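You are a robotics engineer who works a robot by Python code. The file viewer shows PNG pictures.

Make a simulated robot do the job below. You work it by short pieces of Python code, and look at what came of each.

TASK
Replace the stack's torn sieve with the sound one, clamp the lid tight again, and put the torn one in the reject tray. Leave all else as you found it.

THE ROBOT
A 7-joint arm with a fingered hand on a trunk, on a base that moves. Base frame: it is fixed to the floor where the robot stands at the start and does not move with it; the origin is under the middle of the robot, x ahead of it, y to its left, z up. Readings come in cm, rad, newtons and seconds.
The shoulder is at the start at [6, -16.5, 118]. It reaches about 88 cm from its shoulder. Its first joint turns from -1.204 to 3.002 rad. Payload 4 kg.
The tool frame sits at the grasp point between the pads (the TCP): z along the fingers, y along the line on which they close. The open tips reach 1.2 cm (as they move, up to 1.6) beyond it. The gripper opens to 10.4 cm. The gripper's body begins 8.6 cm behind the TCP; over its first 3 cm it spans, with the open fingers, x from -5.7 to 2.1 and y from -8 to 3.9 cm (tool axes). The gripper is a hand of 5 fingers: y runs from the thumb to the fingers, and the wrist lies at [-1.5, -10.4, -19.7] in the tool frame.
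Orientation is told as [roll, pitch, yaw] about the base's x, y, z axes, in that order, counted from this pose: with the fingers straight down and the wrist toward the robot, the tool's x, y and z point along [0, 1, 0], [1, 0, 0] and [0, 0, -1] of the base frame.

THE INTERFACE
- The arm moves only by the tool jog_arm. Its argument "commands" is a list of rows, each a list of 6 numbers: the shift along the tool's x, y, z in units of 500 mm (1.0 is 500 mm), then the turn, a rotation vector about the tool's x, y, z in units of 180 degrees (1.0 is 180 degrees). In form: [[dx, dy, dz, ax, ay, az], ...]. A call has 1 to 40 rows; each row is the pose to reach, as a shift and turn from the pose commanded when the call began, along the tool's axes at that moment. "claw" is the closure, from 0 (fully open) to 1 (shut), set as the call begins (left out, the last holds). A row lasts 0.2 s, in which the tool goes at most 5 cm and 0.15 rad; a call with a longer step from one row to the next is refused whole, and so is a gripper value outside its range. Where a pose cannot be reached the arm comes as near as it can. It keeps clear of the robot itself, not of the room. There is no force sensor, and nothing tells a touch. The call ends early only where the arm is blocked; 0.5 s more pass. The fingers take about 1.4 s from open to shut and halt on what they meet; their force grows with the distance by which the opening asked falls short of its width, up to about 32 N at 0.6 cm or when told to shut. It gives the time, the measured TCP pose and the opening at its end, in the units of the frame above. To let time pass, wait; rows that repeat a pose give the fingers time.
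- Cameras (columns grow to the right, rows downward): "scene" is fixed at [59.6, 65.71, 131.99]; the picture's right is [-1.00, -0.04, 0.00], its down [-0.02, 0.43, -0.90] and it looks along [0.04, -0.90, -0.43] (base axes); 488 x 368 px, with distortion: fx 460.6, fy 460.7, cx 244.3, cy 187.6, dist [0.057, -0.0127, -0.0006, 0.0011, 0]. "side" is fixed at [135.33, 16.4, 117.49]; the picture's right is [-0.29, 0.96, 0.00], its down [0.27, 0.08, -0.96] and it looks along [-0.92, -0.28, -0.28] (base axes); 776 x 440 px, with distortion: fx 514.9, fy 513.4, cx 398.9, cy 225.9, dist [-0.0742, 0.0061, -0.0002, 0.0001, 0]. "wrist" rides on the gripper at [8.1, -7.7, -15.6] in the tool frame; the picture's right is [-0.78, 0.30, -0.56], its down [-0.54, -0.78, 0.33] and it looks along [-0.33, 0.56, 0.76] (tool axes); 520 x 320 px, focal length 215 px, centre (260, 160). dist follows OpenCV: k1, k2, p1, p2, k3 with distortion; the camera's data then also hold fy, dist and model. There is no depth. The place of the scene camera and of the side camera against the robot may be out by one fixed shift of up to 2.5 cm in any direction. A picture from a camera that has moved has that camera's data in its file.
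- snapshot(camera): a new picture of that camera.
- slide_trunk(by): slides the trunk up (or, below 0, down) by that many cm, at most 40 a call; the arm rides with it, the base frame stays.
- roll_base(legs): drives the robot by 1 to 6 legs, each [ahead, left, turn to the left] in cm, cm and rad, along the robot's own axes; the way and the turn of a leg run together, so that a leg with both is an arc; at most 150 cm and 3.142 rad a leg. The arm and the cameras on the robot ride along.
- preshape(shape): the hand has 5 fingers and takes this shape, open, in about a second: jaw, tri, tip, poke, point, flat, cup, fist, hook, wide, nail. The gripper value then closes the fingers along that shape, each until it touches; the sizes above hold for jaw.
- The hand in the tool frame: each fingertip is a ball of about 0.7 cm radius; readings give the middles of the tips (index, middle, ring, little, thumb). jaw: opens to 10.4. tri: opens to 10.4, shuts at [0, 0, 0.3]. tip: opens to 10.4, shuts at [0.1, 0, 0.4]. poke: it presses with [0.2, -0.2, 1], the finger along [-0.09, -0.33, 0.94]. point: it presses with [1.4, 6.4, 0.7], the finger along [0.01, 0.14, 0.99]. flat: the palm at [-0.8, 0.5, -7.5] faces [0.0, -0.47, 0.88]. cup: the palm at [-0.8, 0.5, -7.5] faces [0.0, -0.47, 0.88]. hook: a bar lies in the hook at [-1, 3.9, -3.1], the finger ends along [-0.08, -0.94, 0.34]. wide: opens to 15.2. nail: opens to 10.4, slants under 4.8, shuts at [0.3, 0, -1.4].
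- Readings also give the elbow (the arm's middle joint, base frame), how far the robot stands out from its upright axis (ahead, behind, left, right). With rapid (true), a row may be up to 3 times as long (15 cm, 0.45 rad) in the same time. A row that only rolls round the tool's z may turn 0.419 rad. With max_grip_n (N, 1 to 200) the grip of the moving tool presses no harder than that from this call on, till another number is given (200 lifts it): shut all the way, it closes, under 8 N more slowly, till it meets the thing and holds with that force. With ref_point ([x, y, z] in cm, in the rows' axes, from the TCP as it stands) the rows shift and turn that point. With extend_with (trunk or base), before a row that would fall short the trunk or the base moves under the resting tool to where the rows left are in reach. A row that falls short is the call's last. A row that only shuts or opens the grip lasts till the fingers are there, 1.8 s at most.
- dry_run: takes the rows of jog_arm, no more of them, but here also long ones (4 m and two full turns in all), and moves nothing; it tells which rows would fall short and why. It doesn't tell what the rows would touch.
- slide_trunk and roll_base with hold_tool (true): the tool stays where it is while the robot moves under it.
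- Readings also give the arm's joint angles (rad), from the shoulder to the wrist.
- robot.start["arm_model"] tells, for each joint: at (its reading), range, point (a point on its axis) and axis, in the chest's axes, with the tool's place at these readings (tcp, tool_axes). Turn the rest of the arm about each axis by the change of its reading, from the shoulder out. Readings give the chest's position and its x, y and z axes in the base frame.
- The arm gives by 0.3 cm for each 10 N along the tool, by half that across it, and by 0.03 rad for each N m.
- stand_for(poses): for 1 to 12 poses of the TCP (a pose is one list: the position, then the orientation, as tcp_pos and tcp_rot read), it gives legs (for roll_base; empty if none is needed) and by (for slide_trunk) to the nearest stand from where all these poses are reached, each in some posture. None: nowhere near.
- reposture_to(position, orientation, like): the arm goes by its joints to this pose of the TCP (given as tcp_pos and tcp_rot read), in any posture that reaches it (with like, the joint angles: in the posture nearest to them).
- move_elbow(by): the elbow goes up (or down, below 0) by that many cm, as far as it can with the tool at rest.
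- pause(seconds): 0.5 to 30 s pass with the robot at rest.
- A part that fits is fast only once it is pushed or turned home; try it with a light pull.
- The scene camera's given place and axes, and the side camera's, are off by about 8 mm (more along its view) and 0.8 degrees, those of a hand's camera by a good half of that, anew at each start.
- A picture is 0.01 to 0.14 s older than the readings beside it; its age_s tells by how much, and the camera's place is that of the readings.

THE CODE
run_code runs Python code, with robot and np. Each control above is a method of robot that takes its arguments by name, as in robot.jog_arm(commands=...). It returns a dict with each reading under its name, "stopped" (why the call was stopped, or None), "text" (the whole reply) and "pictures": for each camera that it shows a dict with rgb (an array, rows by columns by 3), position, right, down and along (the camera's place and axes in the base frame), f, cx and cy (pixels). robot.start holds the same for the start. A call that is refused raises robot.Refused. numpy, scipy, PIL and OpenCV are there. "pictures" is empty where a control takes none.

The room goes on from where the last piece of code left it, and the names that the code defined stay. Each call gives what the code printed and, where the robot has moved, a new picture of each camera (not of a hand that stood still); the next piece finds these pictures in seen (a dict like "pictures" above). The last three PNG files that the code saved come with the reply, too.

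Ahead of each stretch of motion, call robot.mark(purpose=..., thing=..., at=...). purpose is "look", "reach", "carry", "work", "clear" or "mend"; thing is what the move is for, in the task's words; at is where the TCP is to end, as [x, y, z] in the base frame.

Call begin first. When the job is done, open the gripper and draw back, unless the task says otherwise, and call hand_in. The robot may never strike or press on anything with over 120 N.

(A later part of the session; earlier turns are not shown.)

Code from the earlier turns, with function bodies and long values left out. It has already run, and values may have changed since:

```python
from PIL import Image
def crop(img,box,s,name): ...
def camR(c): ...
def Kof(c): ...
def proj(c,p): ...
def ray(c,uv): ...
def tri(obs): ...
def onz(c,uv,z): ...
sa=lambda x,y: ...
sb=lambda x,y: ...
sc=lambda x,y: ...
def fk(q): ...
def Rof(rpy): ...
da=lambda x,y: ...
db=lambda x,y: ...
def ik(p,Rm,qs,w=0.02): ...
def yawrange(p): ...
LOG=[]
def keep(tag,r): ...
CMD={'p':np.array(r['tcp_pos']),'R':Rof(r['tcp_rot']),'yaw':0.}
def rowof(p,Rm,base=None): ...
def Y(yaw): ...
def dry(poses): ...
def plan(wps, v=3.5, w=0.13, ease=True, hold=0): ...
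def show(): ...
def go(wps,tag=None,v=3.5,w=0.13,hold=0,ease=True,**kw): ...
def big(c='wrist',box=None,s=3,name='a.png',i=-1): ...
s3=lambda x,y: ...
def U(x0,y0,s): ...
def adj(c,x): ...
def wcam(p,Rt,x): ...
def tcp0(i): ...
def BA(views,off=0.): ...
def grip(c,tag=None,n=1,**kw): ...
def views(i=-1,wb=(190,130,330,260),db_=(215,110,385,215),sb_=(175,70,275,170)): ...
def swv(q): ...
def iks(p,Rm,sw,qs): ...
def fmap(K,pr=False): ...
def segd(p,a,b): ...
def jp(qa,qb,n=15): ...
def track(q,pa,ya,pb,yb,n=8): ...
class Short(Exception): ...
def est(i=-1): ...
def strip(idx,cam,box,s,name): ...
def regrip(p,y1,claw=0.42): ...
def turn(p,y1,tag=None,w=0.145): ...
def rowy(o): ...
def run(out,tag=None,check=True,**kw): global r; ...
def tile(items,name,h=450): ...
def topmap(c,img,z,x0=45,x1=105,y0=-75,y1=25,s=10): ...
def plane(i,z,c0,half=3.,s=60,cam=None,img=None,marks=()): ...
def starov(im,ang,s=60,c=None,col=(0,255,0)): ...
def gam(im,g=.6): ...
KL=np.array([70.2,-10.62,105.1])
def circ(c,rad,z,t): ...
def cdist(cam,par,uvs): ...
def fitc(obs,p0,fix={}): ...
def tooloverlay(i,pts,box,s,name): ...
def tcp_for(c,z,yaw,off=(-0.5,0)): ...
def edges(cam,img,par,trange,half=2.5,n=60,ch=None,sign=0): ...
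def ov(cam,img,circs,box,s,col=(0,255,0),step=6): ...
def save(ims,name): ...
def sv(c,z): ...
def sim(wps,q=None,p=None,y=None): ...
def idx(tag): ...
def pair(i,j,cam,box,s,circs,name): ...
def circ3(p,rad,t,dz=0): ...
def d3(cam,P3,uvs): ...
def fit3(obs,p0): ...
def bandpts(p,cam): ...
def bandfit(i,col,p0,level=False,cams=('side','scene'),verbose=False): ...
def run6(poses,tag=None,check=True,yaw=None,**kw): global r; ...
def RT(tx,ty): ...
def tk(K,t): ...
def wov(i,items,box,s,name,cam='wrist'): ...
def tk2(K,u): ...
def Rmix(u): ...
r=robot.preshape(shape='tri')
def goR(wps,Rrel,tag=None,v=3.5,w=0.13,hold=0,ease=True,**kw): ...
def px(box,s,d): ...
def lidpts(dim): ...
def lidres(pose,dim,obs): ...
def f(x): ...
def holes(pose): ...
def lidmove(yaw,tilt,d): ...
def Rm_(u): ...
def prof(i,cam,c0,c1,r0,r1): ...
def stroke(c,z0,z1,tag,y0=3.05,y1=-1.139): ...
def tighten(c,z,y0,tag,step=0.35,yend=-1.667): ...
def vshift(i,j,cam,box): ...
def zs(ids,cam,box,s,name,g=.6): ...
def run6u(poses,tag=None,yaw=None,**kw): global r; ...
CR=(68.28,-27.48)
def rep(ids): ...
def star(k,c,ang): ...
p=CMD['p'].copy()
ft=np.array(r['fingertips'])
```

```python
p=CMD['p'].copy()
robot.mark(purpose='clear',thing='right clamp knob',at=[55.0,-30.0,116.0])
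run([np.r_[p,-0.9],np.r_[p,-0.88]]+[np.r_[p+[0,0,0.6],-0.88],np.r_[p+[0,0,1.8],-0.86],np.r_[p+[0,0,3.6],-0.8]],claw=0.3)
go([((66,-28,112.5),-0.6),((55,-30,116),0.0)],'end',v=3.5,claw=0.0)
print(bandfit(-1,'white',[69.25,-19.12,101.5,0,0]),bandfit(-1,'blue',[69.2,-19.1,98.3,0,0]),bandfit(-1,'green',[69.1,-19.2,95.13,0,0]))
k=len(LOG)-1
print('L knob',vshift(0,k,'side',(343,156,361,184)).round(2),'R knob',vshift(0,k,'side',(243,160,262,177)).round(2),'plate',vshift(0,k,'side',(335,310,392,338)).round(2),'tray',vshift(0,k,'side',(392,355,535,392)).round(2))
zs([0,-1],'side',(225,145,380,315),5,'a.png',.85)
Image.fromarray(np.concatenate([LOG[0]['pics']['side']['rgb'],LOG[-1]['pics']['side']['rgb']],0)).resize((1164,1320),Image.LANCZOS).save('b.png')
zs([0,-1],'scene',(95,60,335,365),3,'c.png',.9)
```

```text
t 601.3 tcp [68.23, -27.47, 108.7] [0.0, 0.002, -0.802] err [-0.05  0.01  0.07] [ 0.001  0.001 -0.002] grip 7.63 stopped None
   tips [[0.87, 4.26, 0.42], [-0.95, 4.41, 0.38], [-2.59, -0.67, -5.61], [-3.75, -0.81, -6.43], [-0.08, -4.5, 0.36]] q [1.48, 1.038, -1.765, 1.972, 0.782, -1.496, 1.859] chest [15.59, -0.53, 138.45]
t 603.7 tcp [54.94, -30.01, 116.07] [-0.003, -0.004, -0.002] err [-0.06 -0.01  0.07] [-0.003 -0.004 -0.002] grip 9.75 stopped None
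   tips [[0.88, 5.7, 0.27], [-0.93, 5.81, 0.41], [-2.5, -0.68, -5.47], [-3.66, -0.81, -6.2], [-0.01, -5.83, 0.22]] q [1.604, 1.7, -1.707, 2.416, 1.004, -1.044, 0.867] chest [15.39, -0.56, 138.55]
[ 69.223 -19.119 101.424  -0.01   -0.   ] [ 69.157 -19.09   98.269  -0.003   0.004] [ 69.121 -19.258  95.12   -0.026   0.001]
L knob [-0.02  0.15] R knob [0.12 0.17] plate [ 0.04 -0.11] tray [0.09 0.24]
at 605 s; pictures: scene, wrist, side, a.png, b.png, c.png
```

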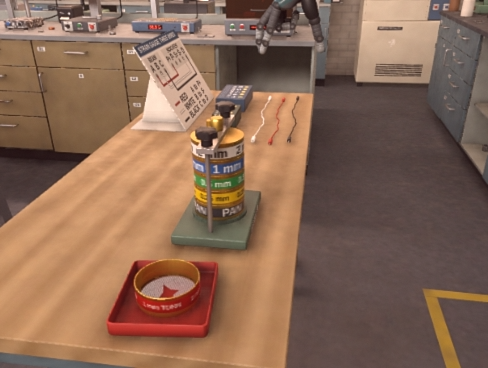

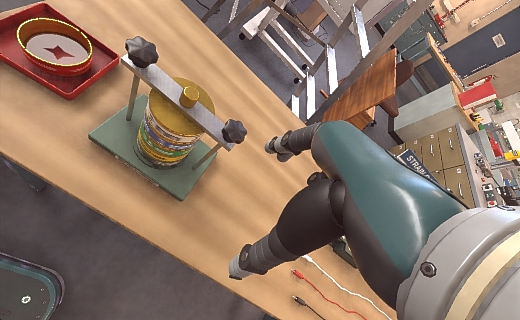

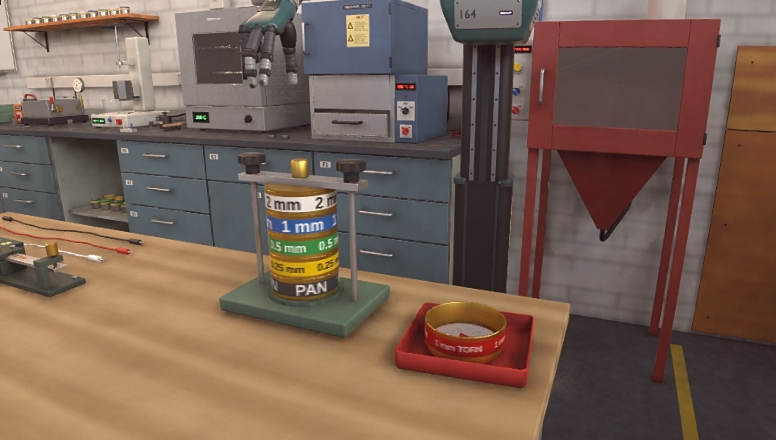

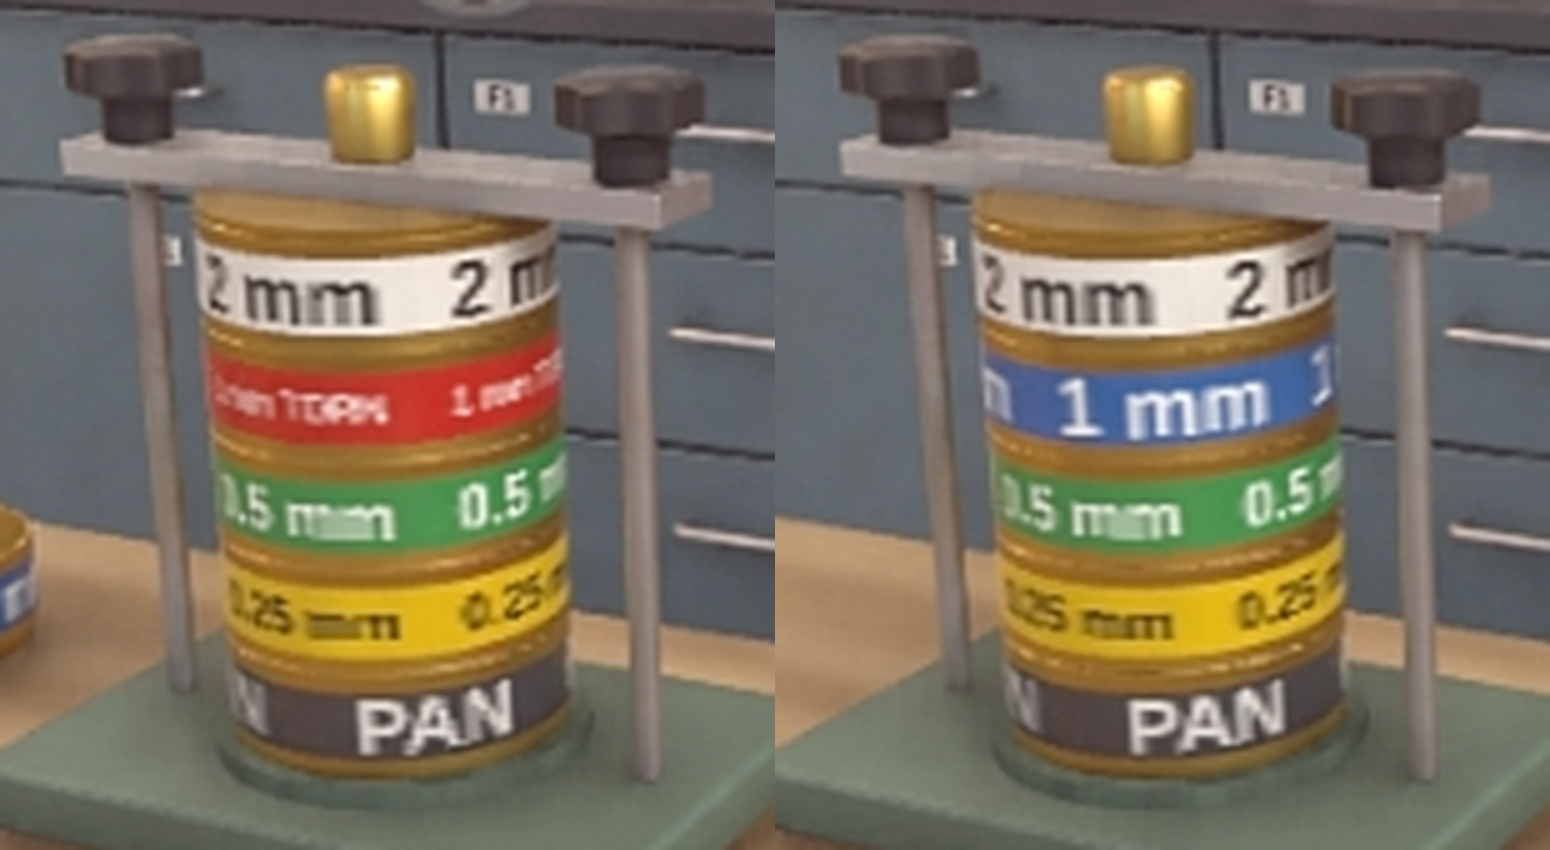

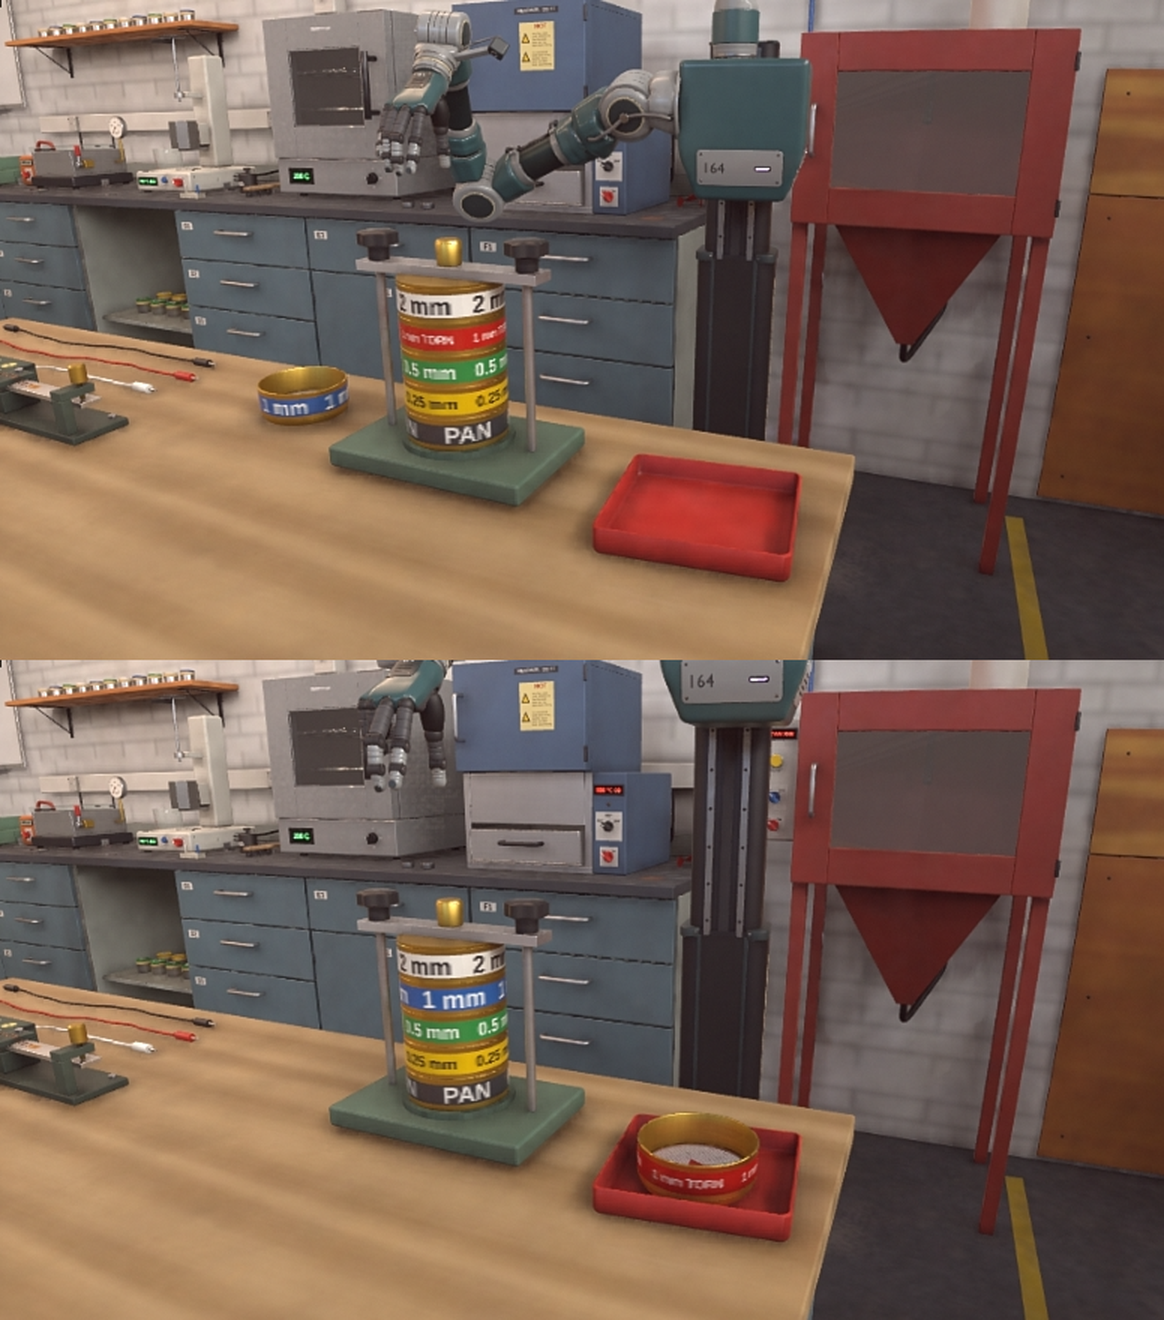

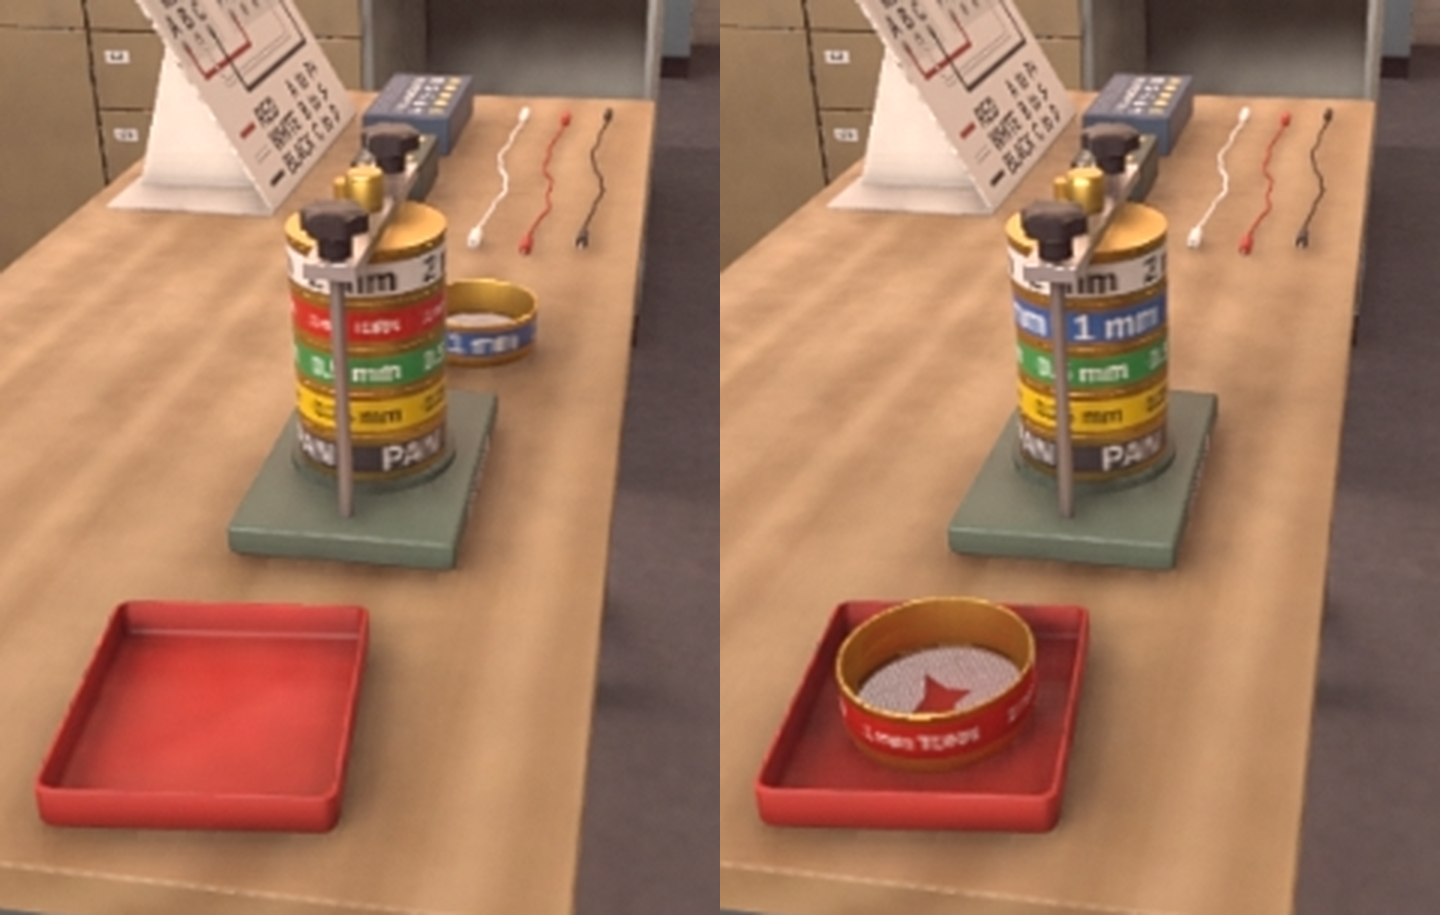

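Request:
hand_in()

```text
Handed in.
```

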